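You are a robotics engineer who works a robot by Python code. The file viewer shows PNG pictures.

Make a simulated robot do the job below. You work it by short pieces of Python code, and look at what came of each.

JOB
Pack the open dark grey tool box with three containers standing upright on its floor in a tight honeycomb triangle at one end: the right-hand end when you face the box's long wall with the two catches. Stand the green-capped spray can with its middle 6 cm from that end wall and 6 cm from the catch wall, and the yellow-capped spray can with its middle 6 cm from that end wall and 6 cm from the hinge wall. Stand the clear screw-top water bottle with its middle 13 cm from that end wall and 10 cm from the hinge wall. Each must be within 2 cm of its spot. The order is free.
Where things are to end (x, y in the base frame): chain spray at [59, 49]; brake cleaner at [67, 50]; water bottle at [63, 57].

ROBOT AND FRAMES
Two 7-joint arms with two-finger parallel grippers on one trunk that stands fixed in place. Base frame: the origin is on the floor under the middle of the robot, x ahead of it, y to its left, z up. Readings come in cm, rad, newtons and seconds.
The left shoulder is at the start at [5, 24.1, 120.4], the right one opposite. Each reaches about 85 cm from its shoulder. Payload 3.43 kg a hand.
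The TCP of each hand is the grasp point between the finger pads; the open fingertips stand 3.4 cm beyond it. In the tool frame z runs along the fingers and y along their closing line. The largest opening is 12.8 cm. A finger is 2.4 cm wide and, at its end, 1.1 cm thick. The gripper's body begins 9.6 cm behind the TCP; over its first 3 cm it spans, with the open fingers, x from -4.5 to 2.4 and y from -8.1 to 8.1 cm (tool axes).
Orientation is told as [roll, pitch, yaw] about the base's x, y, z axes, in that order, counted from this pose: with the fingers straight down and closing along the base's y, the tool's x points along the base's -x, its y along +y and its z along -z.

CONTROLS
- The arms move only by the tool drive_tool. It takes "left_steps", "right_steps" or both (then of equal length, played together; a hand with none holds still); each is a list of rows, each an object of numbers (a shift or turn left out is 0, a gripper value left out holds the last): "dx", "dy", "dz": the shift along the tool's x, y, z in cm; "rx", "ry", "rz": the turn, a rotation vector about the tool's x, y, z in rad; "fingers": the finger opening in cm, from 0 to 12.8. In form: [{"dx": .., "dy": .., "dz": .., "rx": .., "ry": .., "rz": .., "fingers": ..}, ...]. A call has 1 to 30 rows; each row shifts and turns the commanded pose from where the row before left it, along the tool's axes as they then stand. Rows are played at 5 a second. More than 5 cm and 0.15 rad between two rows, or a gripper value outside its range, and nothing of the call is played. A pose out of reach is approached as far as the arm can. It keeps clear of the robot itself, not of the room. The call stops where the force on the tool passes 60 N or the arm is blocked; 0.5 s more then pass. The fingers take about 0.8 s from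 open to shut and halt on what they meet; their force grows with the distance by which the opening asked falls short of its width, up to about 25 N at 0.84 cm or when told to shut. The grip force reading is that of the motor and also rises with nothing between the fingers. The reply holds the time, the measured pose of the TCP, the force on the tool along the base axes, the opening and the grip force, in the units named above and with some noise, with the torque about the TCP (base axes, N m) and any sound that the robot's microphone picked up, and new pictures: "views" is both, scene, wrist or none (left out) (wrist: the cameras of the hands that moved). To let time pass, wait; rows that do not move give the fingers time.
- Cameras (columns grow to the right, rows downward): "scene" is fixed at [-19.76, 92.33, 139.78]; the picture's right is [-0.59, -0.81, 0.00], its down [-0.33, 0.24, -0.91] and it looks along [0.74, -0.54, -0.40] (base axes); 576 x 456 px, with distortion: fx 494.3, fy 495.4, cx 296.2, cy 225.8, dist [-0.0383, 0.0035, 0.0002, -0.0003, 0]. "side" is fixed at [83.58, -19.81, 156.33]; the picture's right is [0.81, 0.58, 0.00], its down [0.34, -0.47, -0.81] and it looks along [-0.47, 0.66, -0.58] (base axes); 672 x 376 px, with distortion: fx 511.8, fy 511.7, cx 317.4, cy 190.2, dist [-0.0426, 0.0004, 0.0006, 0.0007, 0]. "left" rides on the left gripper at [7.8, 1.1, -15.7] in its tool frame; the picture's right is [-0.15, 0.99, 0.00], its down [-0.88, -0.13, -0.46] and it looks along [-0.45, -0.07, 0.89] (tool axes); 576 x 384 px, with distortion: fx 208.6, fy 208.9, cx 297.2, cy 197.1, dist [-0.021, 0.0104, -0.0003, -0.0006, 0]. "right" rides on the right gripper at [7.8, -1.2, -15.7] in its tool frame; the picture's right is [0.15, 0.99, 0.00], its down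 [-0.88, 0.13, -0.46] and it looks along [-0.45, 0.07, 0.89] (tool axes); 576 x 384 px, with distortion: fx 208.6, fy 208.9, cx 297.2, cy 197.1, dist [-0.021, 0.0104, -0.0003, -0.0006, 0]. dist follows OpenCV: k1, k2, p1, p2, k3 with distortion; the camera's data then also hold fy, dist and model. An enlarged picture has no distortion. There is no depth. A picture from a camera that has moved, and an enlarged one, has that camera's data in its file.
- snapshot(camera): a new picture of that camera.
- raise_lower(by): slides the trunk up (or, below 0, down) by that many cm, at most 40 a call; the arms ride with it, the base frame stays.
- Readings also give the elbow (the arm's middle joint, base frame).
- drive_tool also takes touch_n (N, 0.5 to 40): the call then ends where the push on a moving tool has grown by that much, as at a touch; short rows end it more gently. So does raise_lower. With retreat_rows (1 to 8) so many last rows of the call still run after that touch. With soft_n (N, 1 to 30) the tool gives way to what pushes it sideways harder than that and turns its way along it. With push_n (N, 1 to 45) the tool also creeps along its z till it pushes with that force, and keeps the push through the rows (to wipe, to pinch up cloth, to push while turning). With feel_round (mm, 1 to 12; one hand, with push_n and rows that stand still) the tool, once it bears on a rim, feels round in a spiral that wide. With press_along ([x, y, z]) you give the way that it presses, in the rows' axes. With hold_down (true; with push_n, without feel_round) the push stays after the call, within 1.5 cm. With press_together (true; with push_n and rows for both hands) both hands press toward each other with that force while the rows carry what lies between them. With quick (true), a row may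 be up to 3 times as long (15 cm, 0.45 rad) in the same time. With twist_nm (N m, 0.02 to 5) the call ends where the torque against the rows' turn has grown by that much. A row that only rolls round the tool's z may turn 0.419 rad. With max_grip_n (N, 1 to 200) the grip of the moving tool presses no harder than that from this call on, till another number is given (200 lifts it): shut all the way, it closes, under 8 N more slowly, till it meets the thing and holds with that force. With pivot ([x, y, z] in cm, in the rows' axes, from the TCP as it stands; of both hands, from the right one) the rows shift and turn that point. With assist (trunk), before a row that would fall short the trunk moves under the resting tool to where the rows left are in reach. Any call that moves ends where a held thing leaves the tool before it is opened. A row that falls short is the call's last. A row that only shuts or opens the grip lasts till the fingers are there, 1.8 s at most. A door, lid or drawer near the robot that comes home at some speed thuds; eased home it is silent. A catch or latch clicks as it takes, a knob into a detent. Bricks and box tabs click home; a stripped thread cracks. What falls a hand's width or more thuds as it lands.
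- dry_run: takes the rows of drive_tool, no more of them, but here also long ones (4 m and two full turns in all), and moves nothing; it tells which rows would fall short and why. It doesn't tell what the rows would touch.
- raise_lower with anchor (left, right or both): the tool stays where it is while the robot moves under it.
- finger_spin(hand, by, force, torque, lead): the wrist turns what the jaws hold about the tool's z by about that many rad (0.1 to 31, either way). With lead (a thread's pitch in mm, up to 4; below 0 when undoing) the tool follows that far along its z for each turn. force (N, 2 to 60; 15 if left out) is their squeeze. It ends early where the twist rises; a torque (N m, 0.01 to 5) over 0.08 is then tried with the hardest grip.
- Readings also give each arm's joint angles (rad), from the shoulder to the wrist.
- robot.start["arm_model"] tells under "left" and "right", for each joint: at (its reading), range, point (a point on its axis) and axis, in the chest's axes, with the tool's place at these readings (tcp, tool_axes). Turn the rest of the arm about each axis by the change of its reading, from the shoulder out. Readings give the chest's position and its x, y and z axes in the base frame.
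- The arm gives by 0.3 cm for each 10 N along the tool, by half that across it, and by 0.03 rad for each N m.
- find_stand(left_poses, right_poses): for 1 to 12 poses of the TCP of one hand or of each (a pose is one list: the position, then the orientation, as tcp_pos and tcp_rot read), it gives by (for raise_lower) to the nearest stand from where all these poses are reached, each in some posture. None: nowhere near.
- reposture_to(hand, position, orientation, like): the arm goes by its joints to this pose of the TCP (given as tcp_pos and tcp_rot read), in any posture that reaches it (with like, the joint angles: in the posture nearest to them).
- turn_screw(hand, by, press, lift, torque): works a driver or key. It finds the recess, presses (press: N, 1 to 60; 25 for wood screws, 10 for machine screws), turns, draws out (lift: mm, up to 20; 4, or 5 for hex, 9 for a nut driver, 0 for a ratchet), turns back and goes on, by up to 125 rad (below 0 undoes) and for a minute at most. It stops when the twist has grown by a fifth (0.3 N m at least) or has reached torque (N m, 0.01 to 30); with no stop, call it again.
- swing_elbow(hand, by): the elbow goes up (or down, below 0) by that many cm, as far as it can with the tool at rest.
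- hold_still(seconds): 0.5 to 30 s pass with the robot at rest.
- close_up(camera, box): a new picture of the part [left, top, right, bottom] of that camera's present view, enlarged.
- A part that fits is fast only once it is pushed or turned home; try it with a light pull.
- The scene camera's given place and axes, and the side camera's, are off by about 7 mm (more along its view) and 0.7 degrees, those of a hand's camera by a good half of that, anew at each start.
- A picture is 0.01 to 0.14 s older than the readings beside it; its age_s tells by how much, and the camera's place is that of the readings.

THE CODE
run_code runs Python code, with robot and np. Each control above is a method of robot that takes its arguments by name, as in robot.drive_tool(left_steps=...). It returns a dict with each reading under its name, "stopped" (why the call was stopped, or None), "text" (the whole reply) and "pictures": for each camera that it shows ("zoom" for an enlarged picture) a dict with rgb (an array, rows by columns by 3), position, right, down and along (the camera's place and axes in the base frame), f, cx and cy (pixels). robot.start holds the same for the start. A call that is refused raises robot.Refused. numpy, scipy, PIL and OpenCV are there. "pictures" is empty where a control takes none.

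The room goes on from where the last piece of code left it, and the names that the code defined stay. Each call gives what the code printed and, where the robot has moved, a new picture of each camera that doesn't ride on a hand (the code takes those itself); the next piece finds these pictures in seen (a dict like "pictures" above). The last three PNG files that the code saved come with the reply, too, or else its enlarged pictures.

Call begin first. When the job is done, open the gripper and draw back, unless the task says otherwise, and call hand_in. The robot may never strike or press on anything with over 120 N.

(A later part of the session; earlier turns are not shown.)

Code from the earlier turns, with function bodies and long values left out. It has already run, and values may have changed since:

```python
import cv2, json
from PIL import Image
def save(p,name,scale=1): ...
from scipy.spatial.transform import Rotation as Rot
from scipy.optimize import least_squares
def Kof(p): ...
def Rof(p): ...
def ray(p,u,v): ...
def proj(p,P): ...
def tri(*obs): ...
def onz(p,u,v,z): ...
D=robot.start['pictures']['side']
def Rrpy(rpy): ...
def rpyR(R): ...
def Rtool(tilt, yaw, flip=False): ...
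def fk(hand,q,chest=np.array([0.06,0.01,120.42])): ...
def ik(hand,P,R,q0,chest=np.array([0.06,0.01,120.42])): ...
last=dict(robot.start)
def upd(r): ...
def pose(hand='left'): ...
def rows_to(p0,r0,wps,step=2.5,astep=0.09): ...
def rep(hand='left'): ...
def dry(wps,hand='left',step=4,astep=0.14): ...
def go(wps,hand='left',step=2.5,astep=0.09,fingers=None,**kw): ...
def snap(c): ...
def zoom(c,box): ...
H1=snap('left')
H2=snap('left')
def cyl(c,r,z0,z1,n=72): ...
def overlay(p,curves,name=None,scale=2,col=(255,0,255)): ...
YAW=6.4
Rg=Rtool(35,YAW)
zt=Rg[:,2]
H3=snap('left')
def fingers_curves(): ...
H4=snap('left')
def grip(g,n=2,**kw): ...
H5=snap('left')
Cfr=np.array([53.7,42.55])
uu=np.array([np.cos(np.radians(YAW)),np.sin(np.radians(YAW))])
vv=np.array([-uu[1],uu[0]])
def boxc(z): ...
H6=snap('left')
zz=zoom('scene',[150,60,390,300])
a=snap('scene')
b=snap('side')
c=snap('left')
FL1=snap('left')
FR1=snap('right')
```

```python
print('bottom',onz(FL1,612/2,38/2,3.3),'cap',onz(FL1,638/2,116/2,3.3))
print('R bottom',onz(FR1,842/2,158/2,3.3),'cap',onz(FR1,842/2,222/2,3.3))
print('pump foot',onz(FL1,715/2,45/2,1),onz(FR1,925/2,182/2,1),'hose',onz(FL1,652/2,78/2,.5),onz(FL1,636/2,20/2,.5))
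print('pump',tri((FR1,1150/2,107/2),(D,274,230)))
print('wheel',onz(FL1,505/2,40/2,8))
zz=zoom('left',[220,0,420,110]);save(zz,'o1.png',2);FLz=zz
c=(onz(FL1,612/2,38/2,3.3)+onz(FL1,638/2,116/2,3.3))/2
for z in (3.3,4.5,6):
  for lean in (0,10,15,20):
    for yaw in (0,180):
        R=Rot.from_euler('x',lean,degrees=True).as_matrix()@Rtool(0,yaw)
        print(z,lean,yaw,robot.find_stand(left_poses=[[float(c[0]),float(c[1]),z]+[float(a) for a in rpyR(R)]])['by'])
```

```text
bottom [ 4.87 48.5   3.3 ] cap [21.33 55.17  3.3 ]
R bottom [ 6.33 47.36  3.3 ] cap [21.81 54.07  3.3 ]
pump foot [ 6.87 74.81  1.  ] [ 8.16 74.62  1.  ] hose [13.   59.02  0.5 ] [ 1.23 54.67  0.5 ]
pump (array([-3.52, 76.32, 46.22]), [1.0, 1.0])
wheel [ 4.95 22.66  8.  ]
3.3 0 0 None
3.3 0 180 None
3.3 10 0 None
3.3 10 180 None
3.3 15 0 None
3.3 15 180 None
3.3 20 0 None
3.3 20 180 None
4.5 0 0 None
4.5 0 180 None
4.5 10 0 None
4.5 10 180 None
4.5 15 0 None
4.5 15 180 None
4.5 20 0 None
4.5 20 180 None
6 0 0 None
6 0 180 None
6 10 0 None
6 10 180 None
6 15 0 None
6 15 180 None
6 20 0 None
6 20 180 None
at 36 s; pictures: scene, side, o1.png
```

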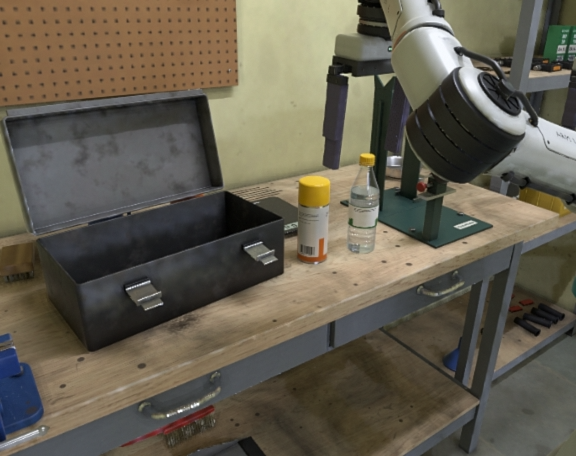

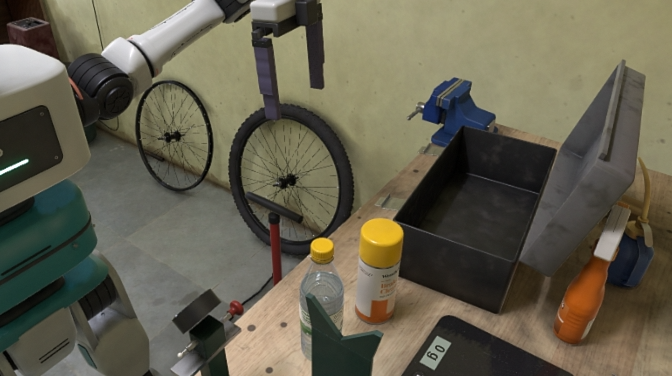

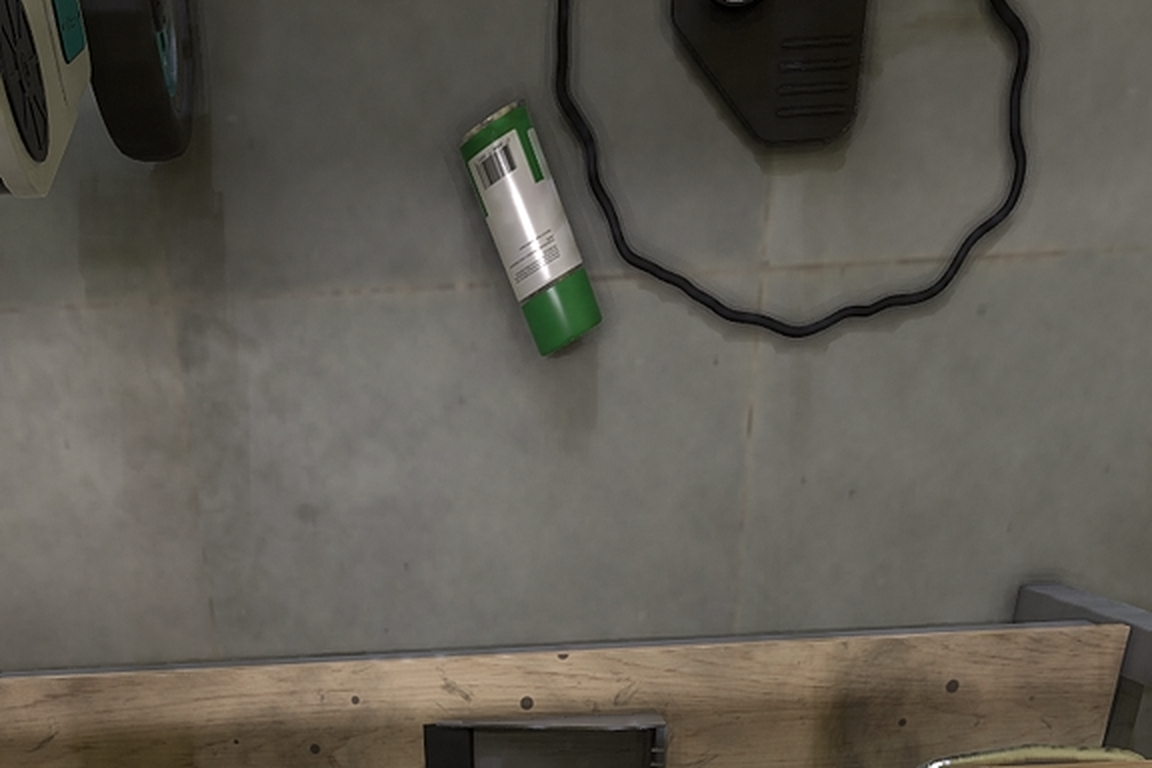

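```python
imgs={'H1':H1,'H2':H2,'H3':H3,'H4':H4,'H5':H5,'H6':H6,'FL1':FL1}
seeds=[(431,147),(481,184),(418,235),(418,301),(588,118),(808,60),(247,183),(1089,20)]
K3=[onz(H1,u/2,v/2,90) for u,v in seeds]+[onz(H2,1039/2,192/2,90),onz(H2,1043/2,282/2,90),onz(H2,208/2,317/2,90)]
def blob(p,uv,rad):
    g=cv2.GaussianBlur(p['rgb'].astype(np.float32)[...,0],(0,0),0.6);h,w=g.shape
    u,v=uv
    for it in range(3):
        x0,y0=int(round(u))-rad,int(round(v))-rad
        if x0<0 or y0<0 or x0+2*rad>=w or y0+2*rad>=h: return None
        pa=g[y0:y0+2*rad+1,x0:x0+2*rad+1];bg=np.median(np.r_[pa[0],pa[-1],pa[:,0],pa[:,-1]])
        d=bg-pa
        if d.max()<25: return None
        wt=np.clip(d-0.45*d.max(),0,None);yy,xx=np.mgrid[:2*rad+1,:2*rad+1]
        u,v=x0+(wt*xx).sum()/wt.sum(),y0+(wt*yy).sum()/wt.sum()
    edge=np.r_[pa[0],pa[-1],pa[:,0],pa[:,-1]]
    if bg<100 or edge.min()<bg-0.55*d.max(): return None
    return u,v
obs=[]
for n,p in imgs.items():
    for j,X in enumerate(K3):
        dep=(X-p['position'])@p['along']
        if dep<5: continue
        uv=proj(p,X)[0];rad=int(np.clip(round(208*1.5/dep),5,14))
        b=blob(p,uv,rad)
        if b and np.hypot(*(np.array(b)-uv))<6: obs.append((n,j,b));print(n,j,np.round(np.array(b)-uv,1),end='; ')
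    print()
# nominal mount
def adj(p,x):
    q=dict(p);R=Rof(p);dR=Rot.from_rotvec(x[3:6]).as_matrix()
    q['position']=np.array(p['position'])+R.T@x[:3];Rn=dR@R
    q['right'],q['down'],q['along']=Rn;return q
def f(x):
    c=x[:6];zb=x[6];P=x[7:].reshape(-1,2);out=[c[:3]/0.3,c[3:]/0.005,[(zb-90)/1.0]]
    A={n:adj(p,c) for n,p in imgs.items()}
    for n,j,b in obs: out.append((proj(A[n],[P[j][0],P[j][1],zb])[0]-b)/0.8)
    return np.concatenate(out)
x0=np.r_[np.zeros(6),90,np.array(K3)[:,:2].ravel()]
s=least_squares(f,x0,loss='soft_l1');cal=s.x[:6];print(cal.round(4),s.x[6],np.sqrt(np.mean(s.fun[7:]**2))*0.8)
print(np.sqrt(np.diag(np.linalg.pinv(s.jac.T@s.jac)))[:7].round(4))
```

```text
H1 0 [-0.4 -0.1]; H1 1 [-0.6 -0.5]; H1 2 [-0.  -0.1]; H1 3 [-0.7  0. ]; H1 4 [-0.6 -0.1]; H1 5 [-0.2 -0.6]; H1 7 [-0.6  0.4]; 
H2 8 [-0.5  0.2]; H2 9 [-0.5 -0.6]; 
H3 0 [1.7 0.8]; H3 1 [1.  0.3]; H3 2 [1.7 0.5]; H3 4 [0.8 0.8]; H3 5 [0.3 0.6]; 
H4 0 [2.8 0.6]; H4 1 [ 1.1 -0.1]; H4 5 [-1.8  1. ]; 
H5 0 [3.2 0.2]; H5 1 [ 1.7 -0.6]; H5 4 [1.4 1. ]; H5 5 [-0.1  0.2]; 
H6 1 [0.2 0.2]; H6 2 [1.2 0.7]; 
FL1 0 [ 1.4 -0.6]; FL1 2 [ 1.5 -0.7]; FL1 4 [ 1.  -0.3]; FL1 5 [ 1.  -0.4]; FL1 7 [0.4 0.5]; FL1 9 [ 0.1 -0.5]; 
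[ 5.880e-02  5.860e-02 -3.341e-01 -2.000e-04  5.000e-04 -4.800e-03] 90.12966994748005 0.39635278848319266
[0.2913 0.2182 0.2184 0.0029 0.0027 0.0033 0.1815]
at 36 s; pictures: none, as the robot has not moved
```

```python
def hs(): return adj(snap('left'),cal)
A1,A2,A3,A6=[adj(p,cal) for p in(H1,H2,H3,H6)]
print('yellow',tri((A1,620.5/2,338.5/2),(A2,249.5/2,287.5/2),(A6,503/2,332/2)))
print('green',tri((A1,602.5/2,227.5/2),(A2,111.5/2,127.5/2),(A3,603/2,392/2)))
print('bottle',tri((A1,456.5/2,360/2),(A6,306/2,372/2),(A3,445/2,504/2)))
print('FR',tri((A1,720.5/2,268.5/2),(A2,410.5/2,203.5/2),(A6,622/2,240/2)))
Y=np.array([56.1,33.42,100.0]);Ty=Y+0.2*np.r_[uu,0]
pre=Ty-12*zt
dry([([44,36,118],Rg),(pre,Rg),(Ty,Rg),(Ty+[0,0,14],Rg),([60,49.5,114],Rg),([67.2,50.2,114],Rg),([67.2,50.2,100],Rg)],step=5,astep=.15)
go([([44,36,118],Rg),(pre,Rg)],fingers=9.6)
H7=hs();overlay(H7,cyl(Y,3.27,90.1,107)+cyl((53.6,21.85),3.2,90.1,104)+cyl((53.6,21.85),1.5,109.8,111.5)+fingers_curves(),'o1.png')
```

```text
yellow (array([ 55.7 ,  33.52, 107.74]), [0.07, 0.24, 0.21])
green (array([ 47.21,  33.13, 107.5 ]), [0.1, 0.12, 0.11])
bottle (array([ 53.2 ,  22.01, 111.71]), [0.02, 0.04, 0.02])
FR (array([ 53.64,  42.71, 101.99]), [0.03, 0.06, 0.04])
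22 every row is in reach
t 38.9 stop None pos [49.68, 32.6, 109.69] rpy [  0.3 -34.7   6.4] F [-0.5, 0.9, 0.9] T [0.03, 0.0, -0.01] gap 9.56 gf 0.0 elb [15.04, 52.39, 128.29] q [2.306, 1.203, -2.105, 2.124, 1.349, -1.255, 1.049] chest [-0.0, -0.02, 120.42]
at 39 s; pictures: scene, side, o1.png
```

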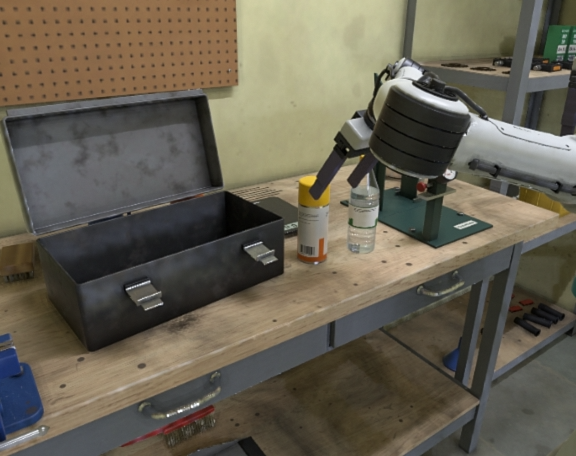

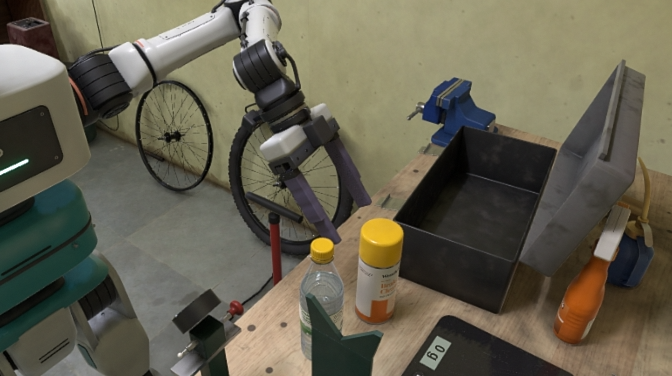

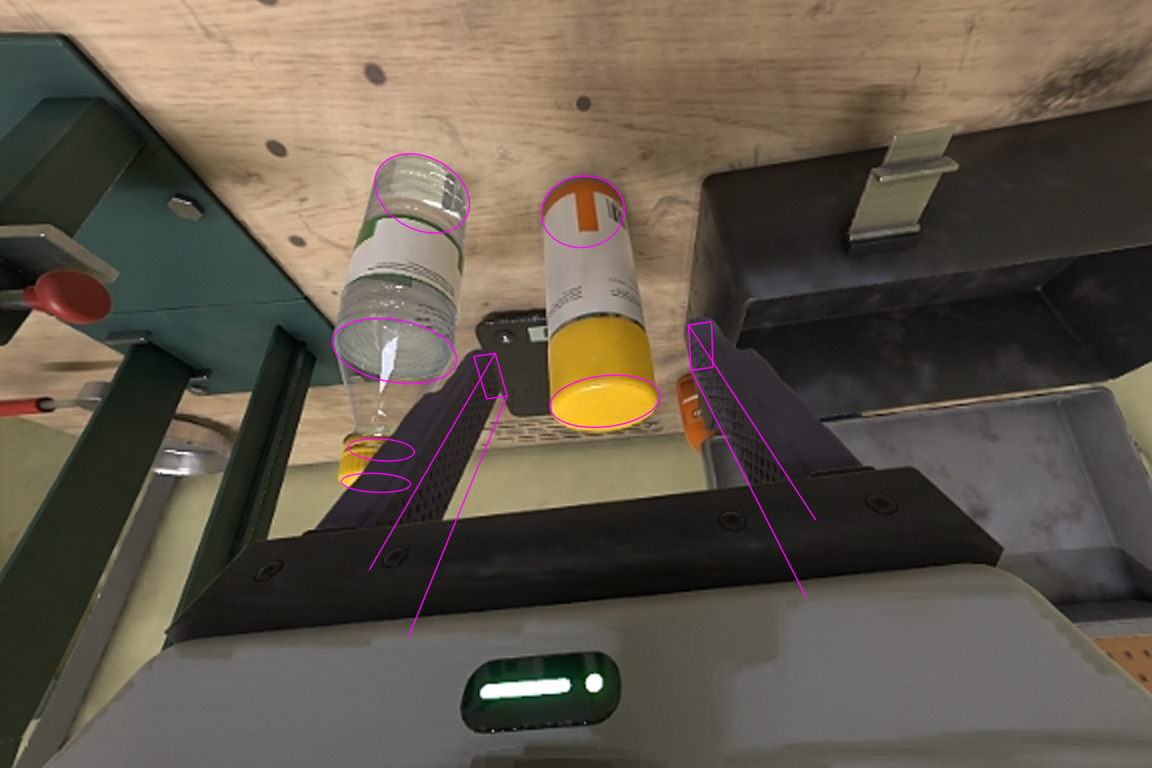

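```python
Ry=Rtool(35,-5);Y=np.array([56.0,33.42,100.0]);Ty=Y+0.1*np.array([1,0,0])
go([(Ty-12*Ry[:,2],Ry)])
go([(Ty,Ry)],step=1.5,touch_n=4)
H8=hs();overlay(H8,cyl(Y,3.27,90.1,102.3)+fingers_curves(),'o1.png')
zz=zoom('side',[290,150,470,330]);save(zz,'o2.png',1.5)
zz=zoom('scene',[260,130,420,290]);save(zz,'o3.png',1.5)
```

```text
t 39.9 stop None pos [49.11, 34.21, 110.02] rpy [  0.2 -35.4  -5.2] F [0.6, -0.3, -0.1] T [0.01, -0.01, 0.03] gap 9.56 gf 0.2 elb [12.15, 54.02, 125.62] q [2.311, 1.34, -2.082, 2.108, 1.428, -1.187, 0.705] chest [0.03, -0.04, 120.39]
t 45.2 stop None pos [56.24, 33.19, 99.88] rpy [ -0.2 -34.7  -4.9] F [0.9, 0.8, -0.3] T [0.01, 0.01, -0.02] gap 9.56 gf 0.1 elb [18.82, 51.45, 125.44] q [1.997, 1.134, -2.135, 1.88, 1.262, -0.876, 0.792] chest [0.06, 0.02, 120.31]
at 45 s; pictures: scene, side, o1.png, o2.png, o3.png
```

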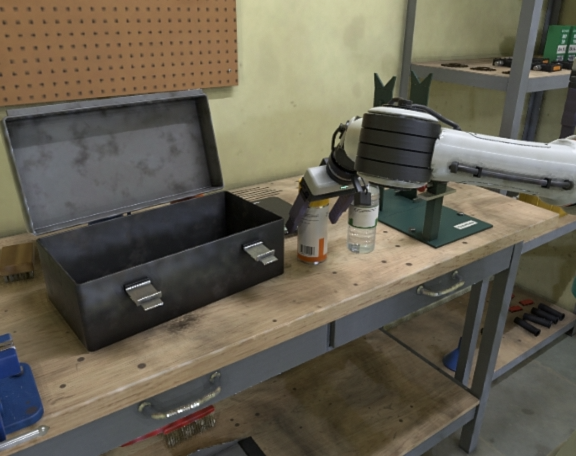

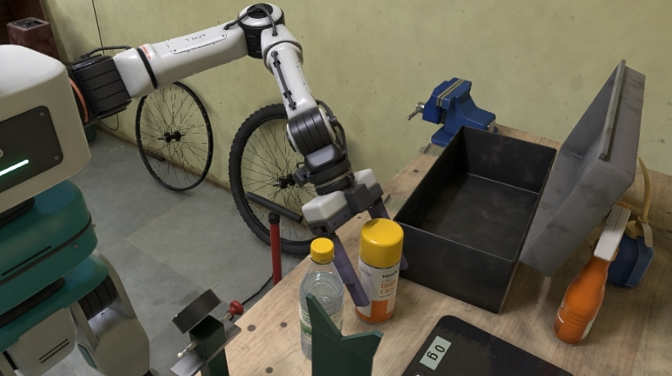

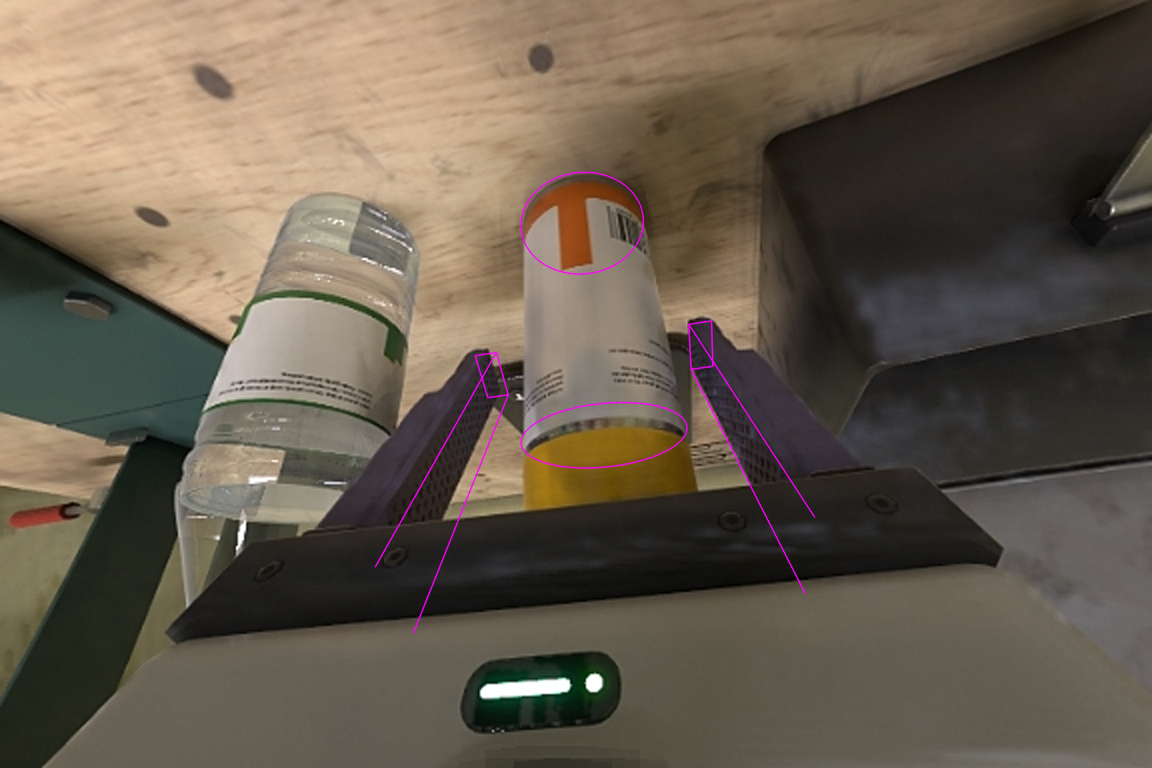

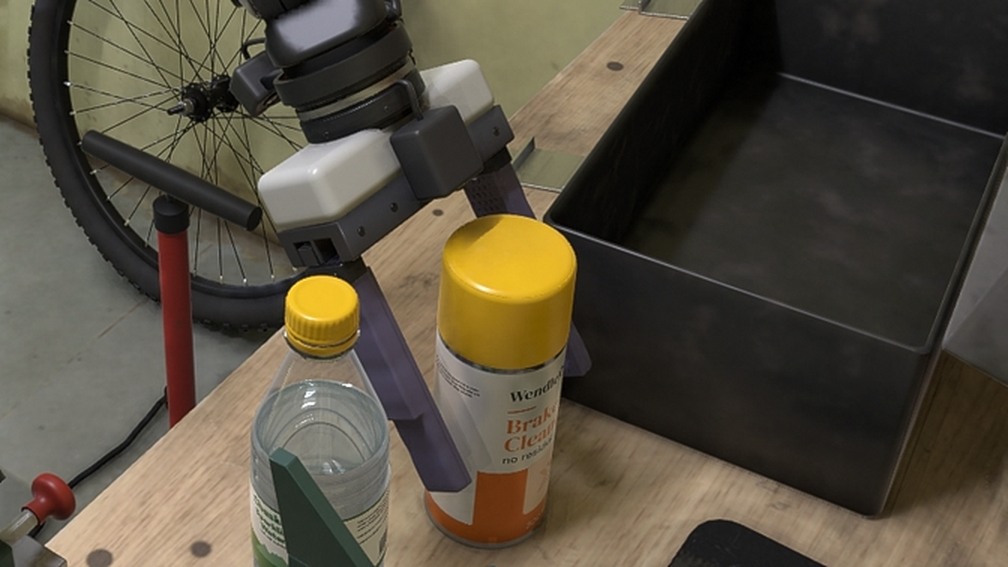

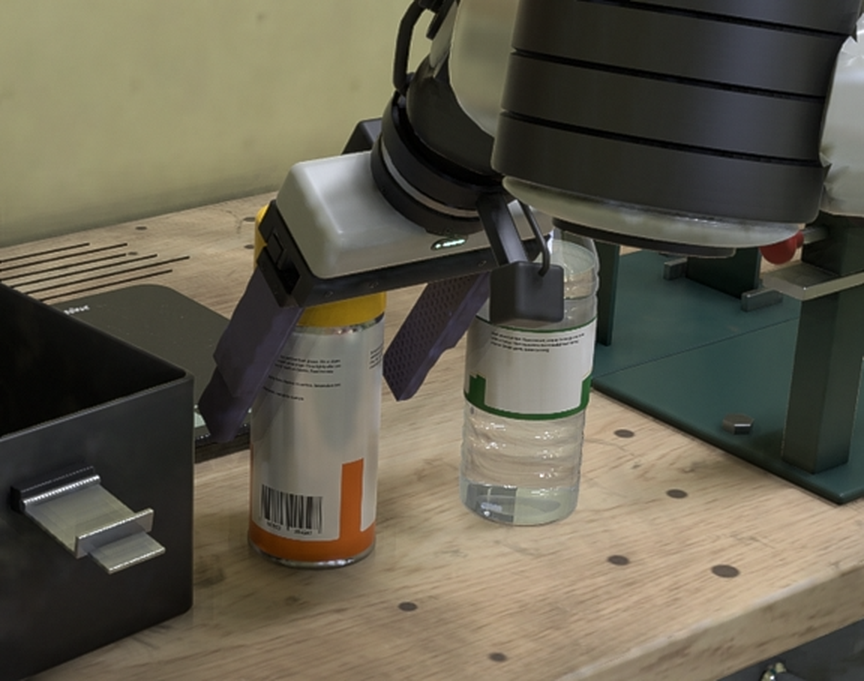

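```python
p,r=pose();go([(p+[0,0.35,0],Ry)])
grip(7.4); grip(0,4,max_grip_n=200)
pgY,rgY=pose(); I0=hs()
go([(pgY+[0,0,1.0],Ry)],step=0.35)
I1=hs()
r=upd(robot.hold_still(seconds=5));rep()
I2=hs()
go([(pgY+[0,1.0,1.2],Ry),(pgY+[0,-0.2,1.2],Ry),(pgY+[0,0,2.0],Ry),(pgY+[0,0,1.0],Ry)],step=1.0)
I3=hs()
def strip(Is,box=(220,60,380,270),s=3,name='o1.png'):
    Image.fromarray(np.hstack([cv2.resize(i['rgb'][box[1]:box[3],box[0]:box[2]],None,fx=s,fy=s,interpolation=cv2.INTER_CUBIC) for i in Is])).save(name)
strip([I0,I1,I2,I3],s=2.5)
```

```text
t 45.7 stop None pos [56.24, 33.56, 99.94] rpy [ -0.2 -34.7  -5. ] F [-0.8, 0.3, 0.7] T [-0.04, -0.01, -0.01] gap 9.56 gf 0.0 elb [18.55, 51.85, 125.35] q [1.997, 1.141, -2.135, 1.876, 1.267, -0.874, 0.777] chest [0.06, 0.03, 120.31]
t 46.9 stop None pos [56.25, 33.56, 99.94] rpy [ -0.2 -34.7  -4.9] F [0.5, -0.6, 0.0] T [0.0, -0.01, 0.02] gap 7.37 gf 0.0 elb [18.55, 51.85, 125.35] q [1.997, 1.141, -2.135, 1.876, 1.267, -0.874, 0.777] chest [0.07, 0.02, 120.31]
t 48.5 stop None pos [56.25, 33.57, 99.94] rpy [ -0.3 -35.   -4.9] F [-0.6, 0.6, 0.1] T [-0.03, 0.01, 0.02] gap 6.54 gf 24.9 elb [18.34, 51.49, 125.41] q [1.997, 1.143, -2.135, 1.874, 1.269, -0.873, 0.775] chest [0.07, 0.02, 120.31]
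t 49.5 stop None pos [56.28, 33.63, 100.71] rpy [  0.2 -35.1  -4.6] F [-0.1, -0.3, -2.4] T [0.0, -0.01, 0.01] gap 6.54 gf 25.3 elb [18.18, 51.66, 125.67] q [2.012, 1.143, -2.122, 1.885, 1.269, -0.902, 0.784] chest [0.1, 0.03, 120.31]
t 54.5 stop None pos [56.28, 33.63, 100.69] rpy [  0.2 -35.1  -4.6] F [-0.5, 0.9, -3.2] T [0.0, 0.03, 0.02] gap 6.54 gf 25.4 elb [18.18, 51.66, 125.67] q [2.012, 1.143, -2.122, 1.885, 1.267, -0.901, 0.785] chest [0.1, 0.04, 120.31]
t 56.3 stop None pos [56.04, 33.5, 101.01] rpy [  0.2 -35.   -5.2] F [0.0, -0.8, -2.6] T [0.0, 0.01, 0.01] gap 6.54 gf 24.7 elb [18.34, 51.74, 125.3] q [2.007, 1.15, -2.107, 1.888, 1.276, -0.911, 0.768] chest [0.09, 0.03, 120.31]
at 56 s; pictures: scene, side, o1.png
```

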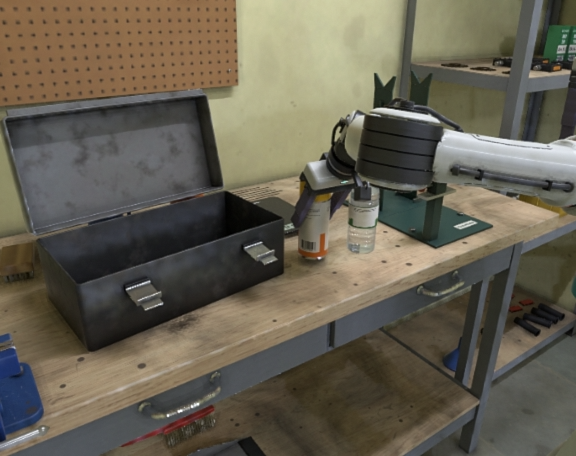

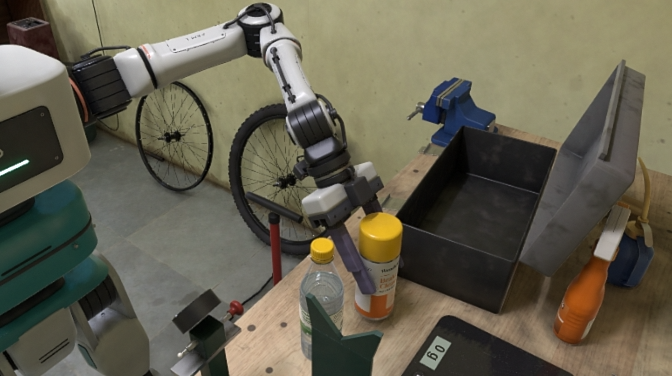

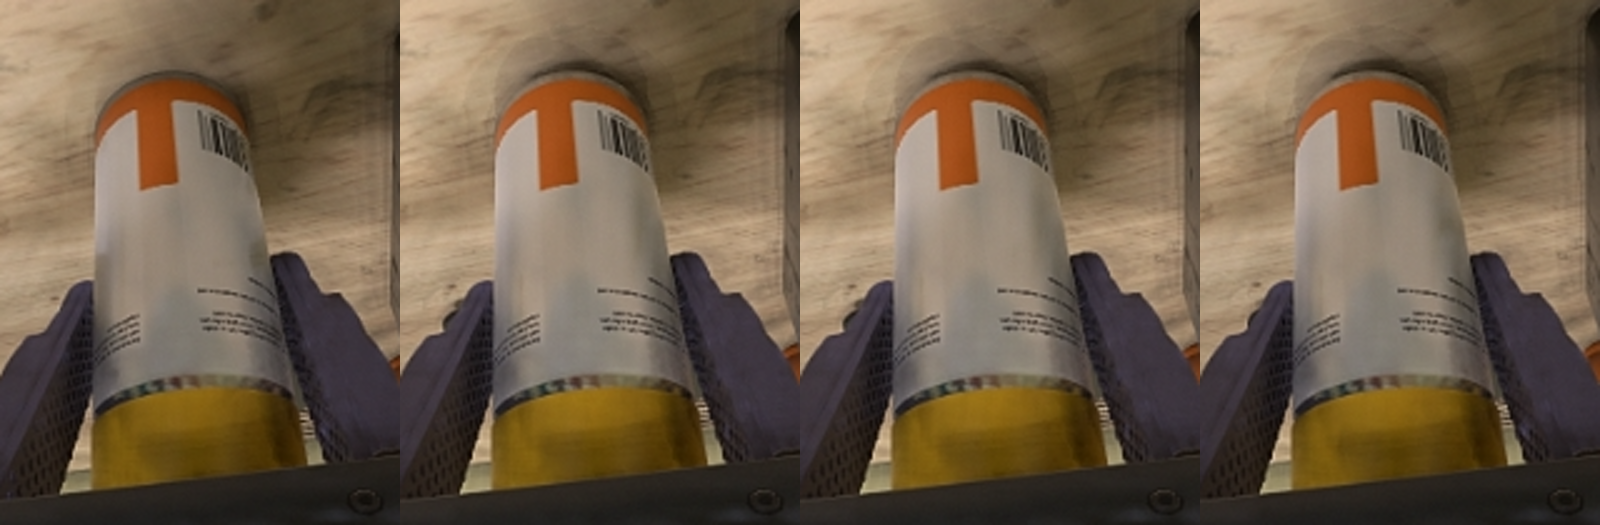

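```python
def slip(Iref,I,box=(272,100,315,225),m=14):
    a=cv2.cvtColor(Iref['rgb'],cv2.COLOR_RGB2LAB)[box[1]:box[3],box[0]:box[2]].astype(np.float32)
    b=cv2.cvtColor(I['rgb'],cv2.COLOR_RGB2LAB)[box[1]-m:box[3]+m,box[0]-m:box[2]+m].astype(np.float32)
    c=cv2.matchTemplate(b,a,cv2.TM_CCOEFF_NORMED);iy,ix=np.unravel_index(c.argmax(),c.shape)
    return int(ix-m),int(iy-m),round(float(c.max()),2)
def carry(wps,Iref,step=0.9,astep=0.04,box=(272,100,315,225),tol=2):
    for w in wps:
        r=go([w],step=step,astep=astep)
        if r['stopped']: return False
        I=hs();s=slip(Iref,I,box);print('   slip',s)
        if max(abs(s[0]),abs(s[1]))>tol: return False
    return True
ok=carry([([56.3,33.7,104],Ry),([57,34.3,108.5],Ry),([58.5,35,113.8],Ry),([64,47,113.8],Rg),([67.2,50.35,113.5],Rg)],I0)
print(ok)
H9=hs();overlay(H9,[boxc(101.9),boxc(90.3)]+cyl((67.0,50.3),3.3,90.3,103.6),'o1.png')
```

```text
t 57.6 stop None pos [56.33, 33.72, 104.04] rpy [  0.3 -35.   -5.2] F [-0.4, 0.3, -4.2] T [-0.02, -0.01, -0.02] gap 6.54 gf 24.7 elb [18.24, 51.56, 126.02] q [2.051, 1.152, -2.065, 1.869, 1.347, -0.974, 0.712] chest [0.1, 0.03, 120.31]
   slip (0, 0, 0.98)
t 59.1 stop None pos [56.99, 34.44, 108.39] rpy [ -0.4 -34.7  -4.9] F [0.1, -0.1, -3.2] T [0.01, 0.03, -0.01] gap 6.54 gf 24.8 elb [17.99, 51.31, 127.73] q [2.124, 1.134, -2.028, 1.799, 1.471, -1.052, 0.613] chest [-0.06, 0.02, 120.49]
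   slip (0, 0, 0.93)
t 60.9 stop None pos [58.55, 35.11, 113.89] rpy [ -0.2 -35.4  -5.1] F [-0.5, 1.3, -3.4] T [-0.01, 0.01, -0.01] gap 6.54 gf 24.7 elb [18.59, 50.19, 129.43] q [2.206, 1.075, -1.998, 1.682, 1.583, -1.133, 0.52] chest [-0.08, 0.05, 120.23]
   slip (0, 0, 0.94)
t 64.3 stop None pos [63.98, 46.89, 113.72] rpy [  0.  -34.9   6.4] F [-0.6, 0.0, -2.8] T [0.01, 0.02, 0.0] gap 6.54 gf 25.1 elb [21.04, 49.64, 128.54] q [2.11, 1.002, -1.997, 1.244, 1.63, -1.121, 0.342] chest [0.05, 0.01, 120.22]
   slip (0, 0, 0.95)
t 66.1 stop None pos [67.24, 50.46, 113.61] rpy [  0.3 -35.1   6.4] F [-0.6, 0.6, -3.1] T [-0.02, 0.02, 0.02] gap 6.54 gf 24.9 elb [23.92, 47.18, 128.44] q [2.012, 0.902, -1.944, 0.956, 1.712, -1.103, 0.145] chest [0.04, -0.0, 120.22]
   slip (0, 0, 0.94)
True
at 66 s; pictures: scene, side, o1.png
```

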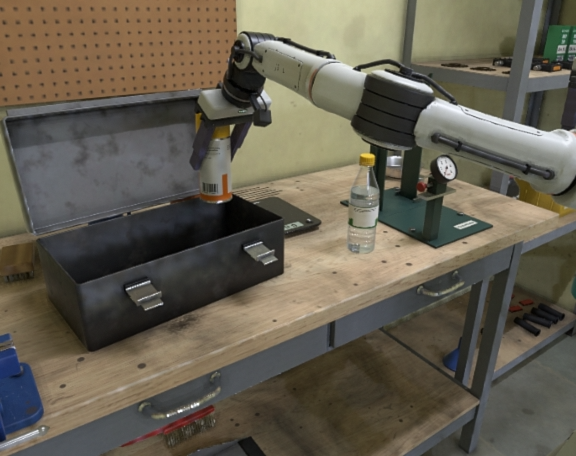

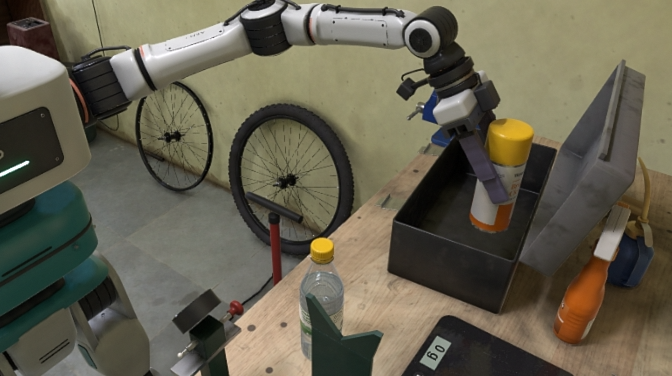

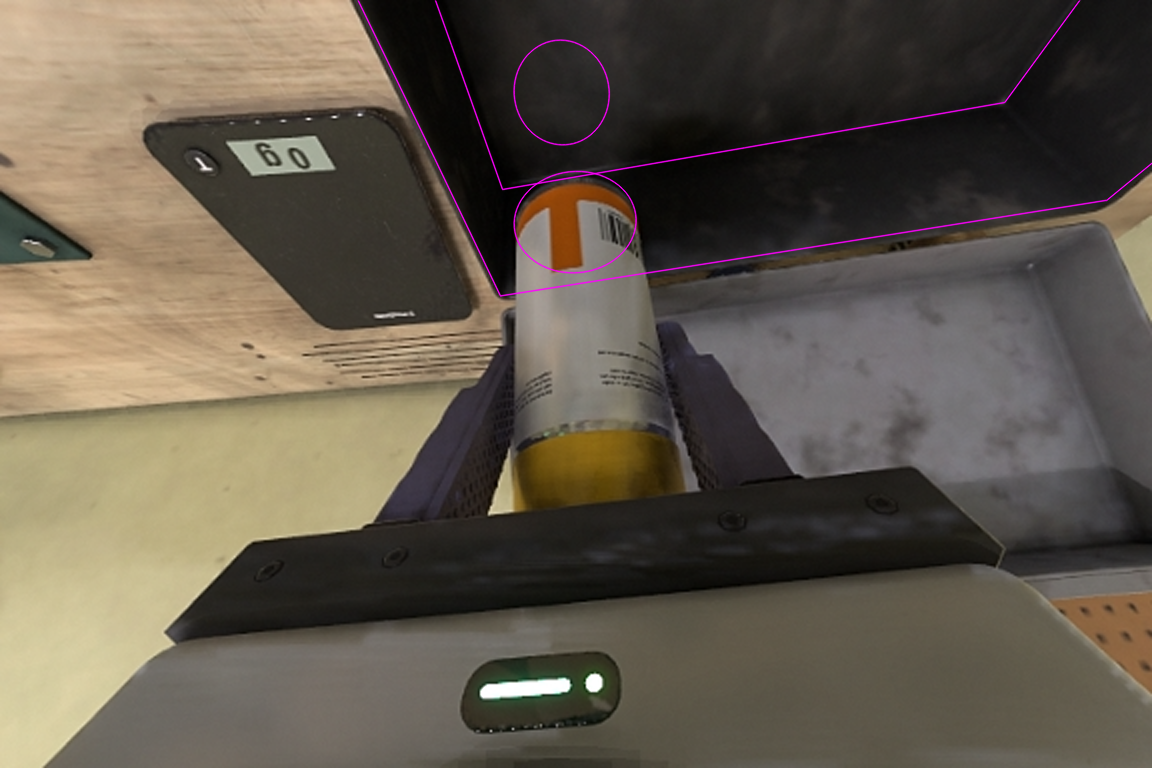

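```python
go([([67.15,50.35,101.8],Rg)],step=0.8,touch_n=6)
if not last['stopped']:
    go([([67.15,50.35,99.6],Rg)],step=0.15,touch_n=3)
upd(robot.hold_still(seconds=0.6));rep()
I=hs();print(slip(I0,I));overlay(I,[boxc(101.9),boxc(90.3)],'o1.png')
zz=zoom('side',[380,130,580,330]);save(zz,'o2.png',1.5)
```

```text
t 71.4 stop None pos [67.1, 50.18, 101.68] rpy [ -0.1 -34.7   6.5] F [0.0, 0.1, -2.7] T [-0.01, -0.02, 0.0] gap 6.54 gf 25.2 elb [23.85, 48.41, 124.59] q [1.833, 0.962, -2.012, 1.072, 1.681, -0.853, 0.23] chest [0.05, 0.01, 120.27]
t 74.6 stop stopped in row 14 (left hand): the force on the tool changed by as much as was asked; the commanded pose now lies on the row's line, as far along as the tool got pos [67.06, 50.24, 100.26] rpy [ -0.1 -35.    6.3] F [0.1, -0.3, -2.8] T [-0.07, 0.05, 0.04] gap 6.54 gf 25.3 elb [24.03, 48.83, 123.64] q [1.796, 0.967, -2.005, 1.07, 1.676, -0.817, 0.225] chest [0.04, -0.01, 120.26]
t 75.2 stop None pos [67.04, 50.22, 100.27] rpy [  0.1 -35.    6.3] F [0.8, -0.3, -1.5] T [0.03, 0.03, 0.03] gap 6.54 gf 25.3 elb [24.03, 48.83, 123.64] q [1.798, 0.969, -2.005, 1.075, 1.67, -0.817, 0.229] chest [0.05, -0.0, 120.27]
(0, 0, 0.54)
at 75 s; pictures: scene, side, o1.png, o2.png
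```

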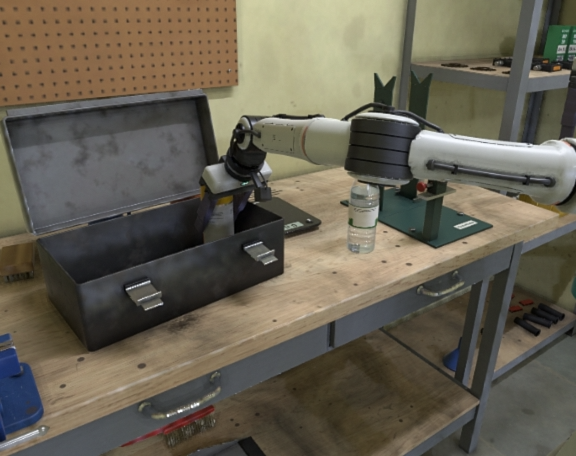

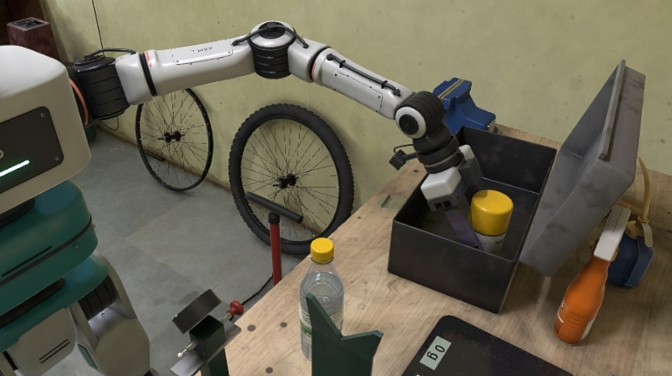

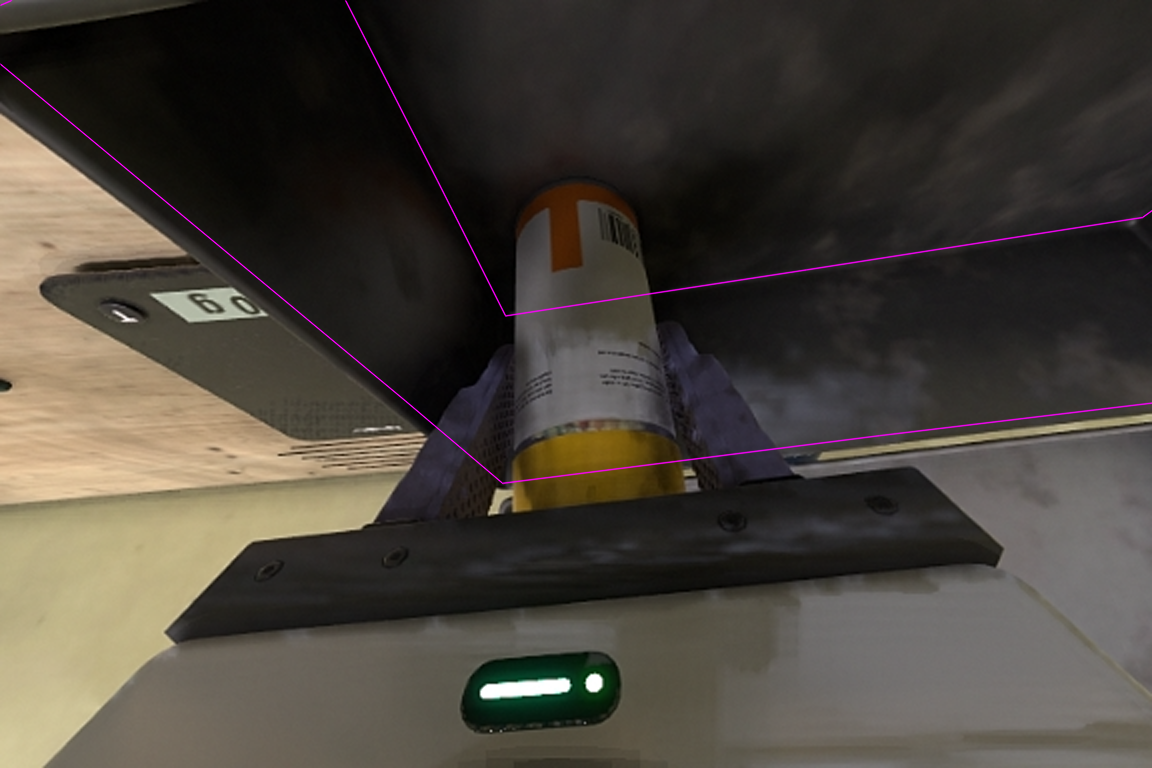

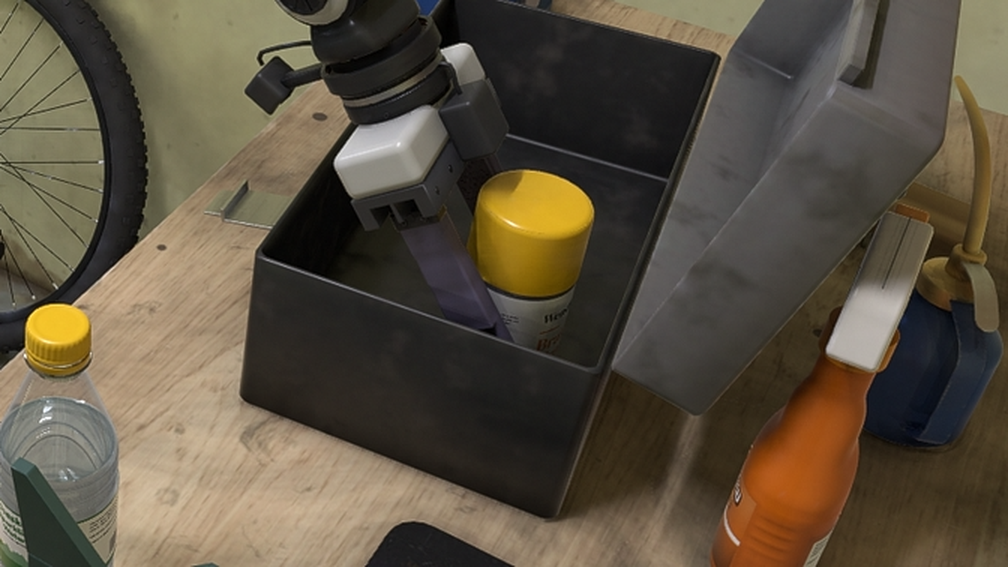

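```python
p,r=pose();go([(p+[0,0,-0.06],None)])
grip(7.6,4)
p,r=pose()
go([(p-6*zt+[0,0,1],Rg)],step=0.7,touch_n=5)
go([(p-13*zt+[0,0,3],Rg),([52,46,118],Rtool(25,6))],step=2)
H10=hs();overlay(H10,[boxc(102.1)]+cyl((67.0,50.2),3.3,90.4,107.5),'o1.png')
```

```text
t 75.6 stop None pos [67.04, 50.24, 100.27] rpy [ -0.1 -35.    6.3] F [-0.4, -0.4, -3.0] T [0.0, 0.06, -0.02] gap 6.54 gf 24.8 elb [24.03, 48.83, 123.64] q [1.798, 0.969, -2.005, 1.073, 1.672, -0.817, 0.227] chest [0.05, -0.0, 120.27]
t 76.9 stop None pos [67.04, 50.24, 100.27] rpy [  0.1 -35.    6.3] F [0.6, -0.3, 0.9] T [0.01, 0.02, 0.0] gap 7.61 gf 0.1 elb [24.03, 48.83, 123.64] q [1.796, 0.967, -2.004, 1.072, 1.674, -0.817, 0.225] chest [0.02, -0.02, 120.27]
t 80.0 stop None pos [63.63, 49.73, 106.16] rpy [ -0.1 -35.    6.2] F [0.3, 0.2, 0.8] T [0.02, 0.02, 0.02] gap 7.61 gf 0.1 elb [20.22, 50.5, 125.73] q [1.951, 1.087, -1.979, 1.265, 1.585, -0.969, 0.304] chest [0.02, -0.02, 120.27]
t 82.5 stop None pos [51.99, 46.21, 117.96] rpy [  0.2 -25.5   6.1] F [-0.5, -0.4, -0.2] T [0.02, 0.03, 0.0] gap 7.61 gf 0.0 elb [14.83, 52.36, 128.55] q [2.33, 1.203, -1.939, 1.541, 1.639, -1.522, 0.414] chest [0.0, 0.05, 120.05]
at 82 s; pictures: scene, side, o1.png
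```

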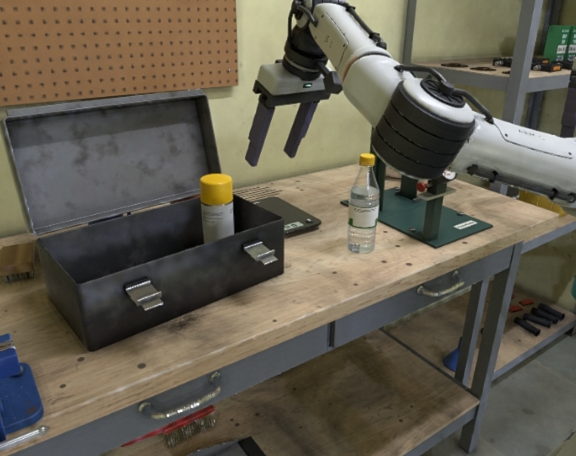

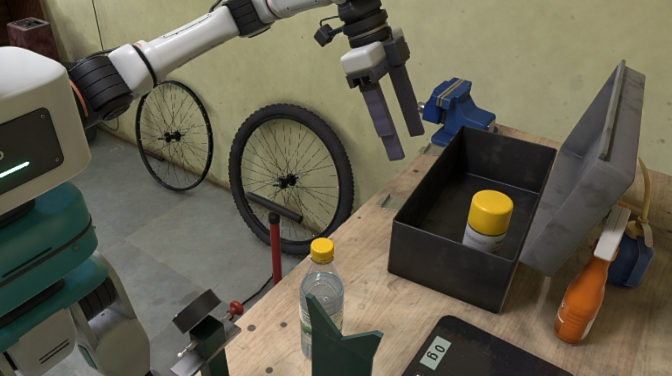

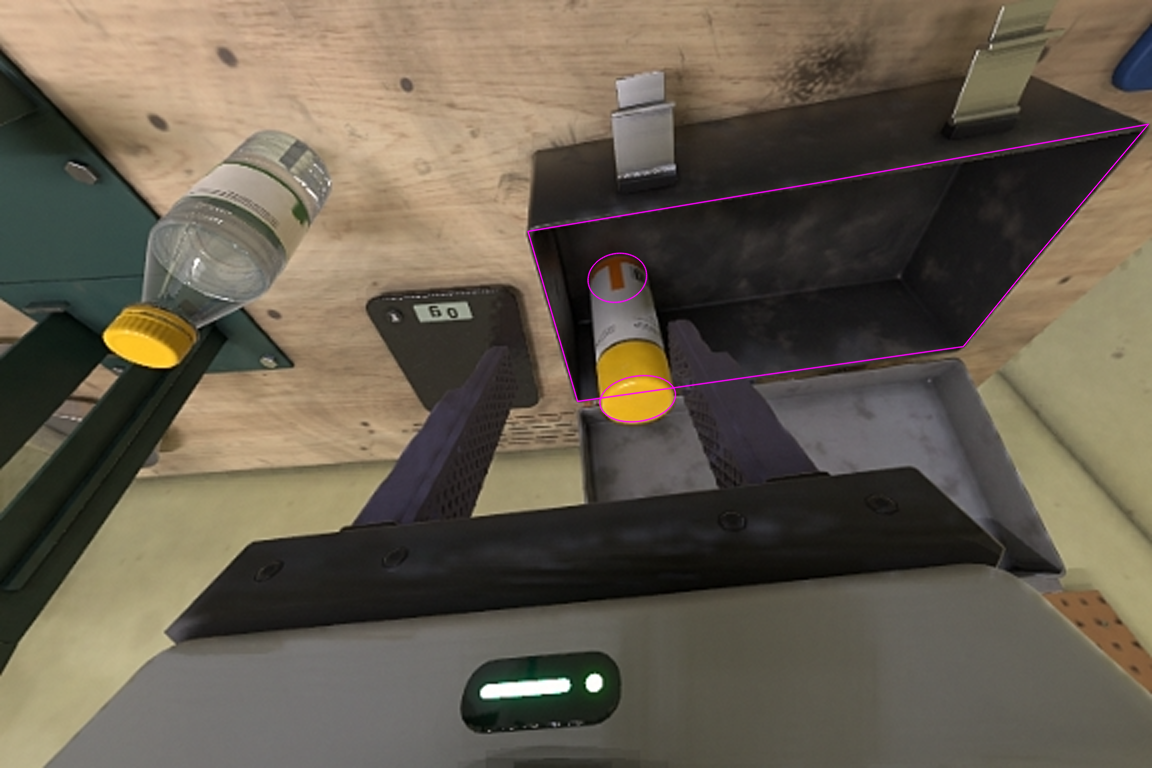

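```python
L0=robot.start['pictures']['left']
print('handle front end',tri((L0,455,45),(D,301,219)))
print('handle mid',tri((L0,461,5),(D,274,206)))
print('foot',onz(FL1,715/2,45/2,1))
ax=np.array([np.cos(np.radians(22.5)),np.sin(np.radians(22.5)),0]);pp=np.array([-ax[1],ax[0],0])
def Rfloor(about,along,hd=22.5):
    a=np.array([np.cos(np.radians(hd)),np.sin(np.radians(hd)),0])
    return Rot.from_rotvec(a*np.radians(about)).as_matrix()@Rtool(along,hd)
Rf=Rfloor(10,4);print(Rf[:,2])
path=[([32,50,114],Rtool(25,15)),([26,53,98],Rtool(25,22)),([22,52,76],Rtool(10,22)),([14,48,56],Rf)]
for dz in (4,2,1,0,-1):
    T=np.array([12.5,51,3.3+37.5+dz])-1.4*Rf[:,2]
    print(dz,np.linalg.norm(T-23.6*Rf[:,2]-[5.06,24.12,120.42]).round(1),end=' ')
    dry(path+[(T+[0,-1.5,7],Rf),(T,Rf)],step=5.5,astep=0.2)
```

```text
handle front end (array([ 5.86, 79.12, 54.64]), [0.12, 0.12])
handle mid (array([-4.17, 77.99, 56.02]), [0.12, 0.12])
foot [ 6.87 74.81  1.  ]
[-0.00184383  0.18673384 -0.98240881]
4 56.2 20 every row is in reach
2 58.0 20 every row is in reach
1 58.9 21 every row is in reach
0 59.8 21 every row is in reach
-1 60.8 21 every row is in reach
at 82 s; pictures: scene, side
```

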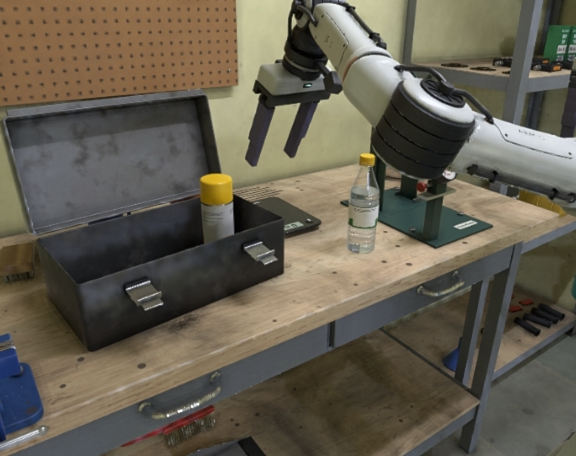

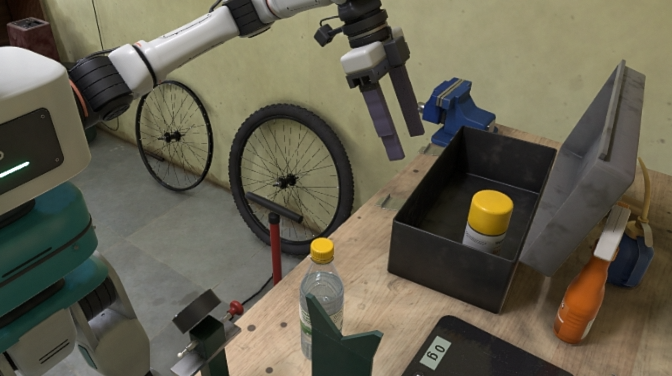

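```python
for w in path[:3]:
    r=go([w],step=2.5,fingers=10)
    if r['stopped']: break
F1=hs();save(F1,'o1.png',2)
```

```text
t 84.8 stop None pos [32.02, 50.0, 113.99] rpy [ -0.1 -24.7  14.6] F [-0.8, -0.4, -0.6] T [0.03, 0.01, 0.01] gap 10.04 gf 0.0 elb [1.02, 54.53, 115.29] q [2.433, 1.831, -1.684, 2.131, 1.539, -1.93, 0.515] chest [0.01, 0.05, 120.05]
t 86.6 stop None pos [26.04, 52.88, 98.02] rpy [  0.  -24.8  22.1] F [-0.2, 0.0, 0.0] T [-0.02, -0.01, -0.02] gap 10.04 gf 0.1 elb [-11.63, 48.07, 109.35] q [2.114, 2.321, -1.845, 2.33, 1.225, -1.515, 0.389] chest [0.14, 0.07, 120.31]
t 88.9 stop None pos [21.98, 52.03, 76.14] rpy [  0.1 -10.2  22.2] F [-0.6, 0.6, 0.5] T [0.0, -0.02, -0.01] gap 10.04 gf 0.0 elb [-9.47, 50.09, 111.74] q [2.028, 2.187, -2.534, 2.005, 0.97, -1.026, 0.475] chest [-0.03, -0.12, 120.34]
at 89 s; pictures: scene, side, o1.png
```

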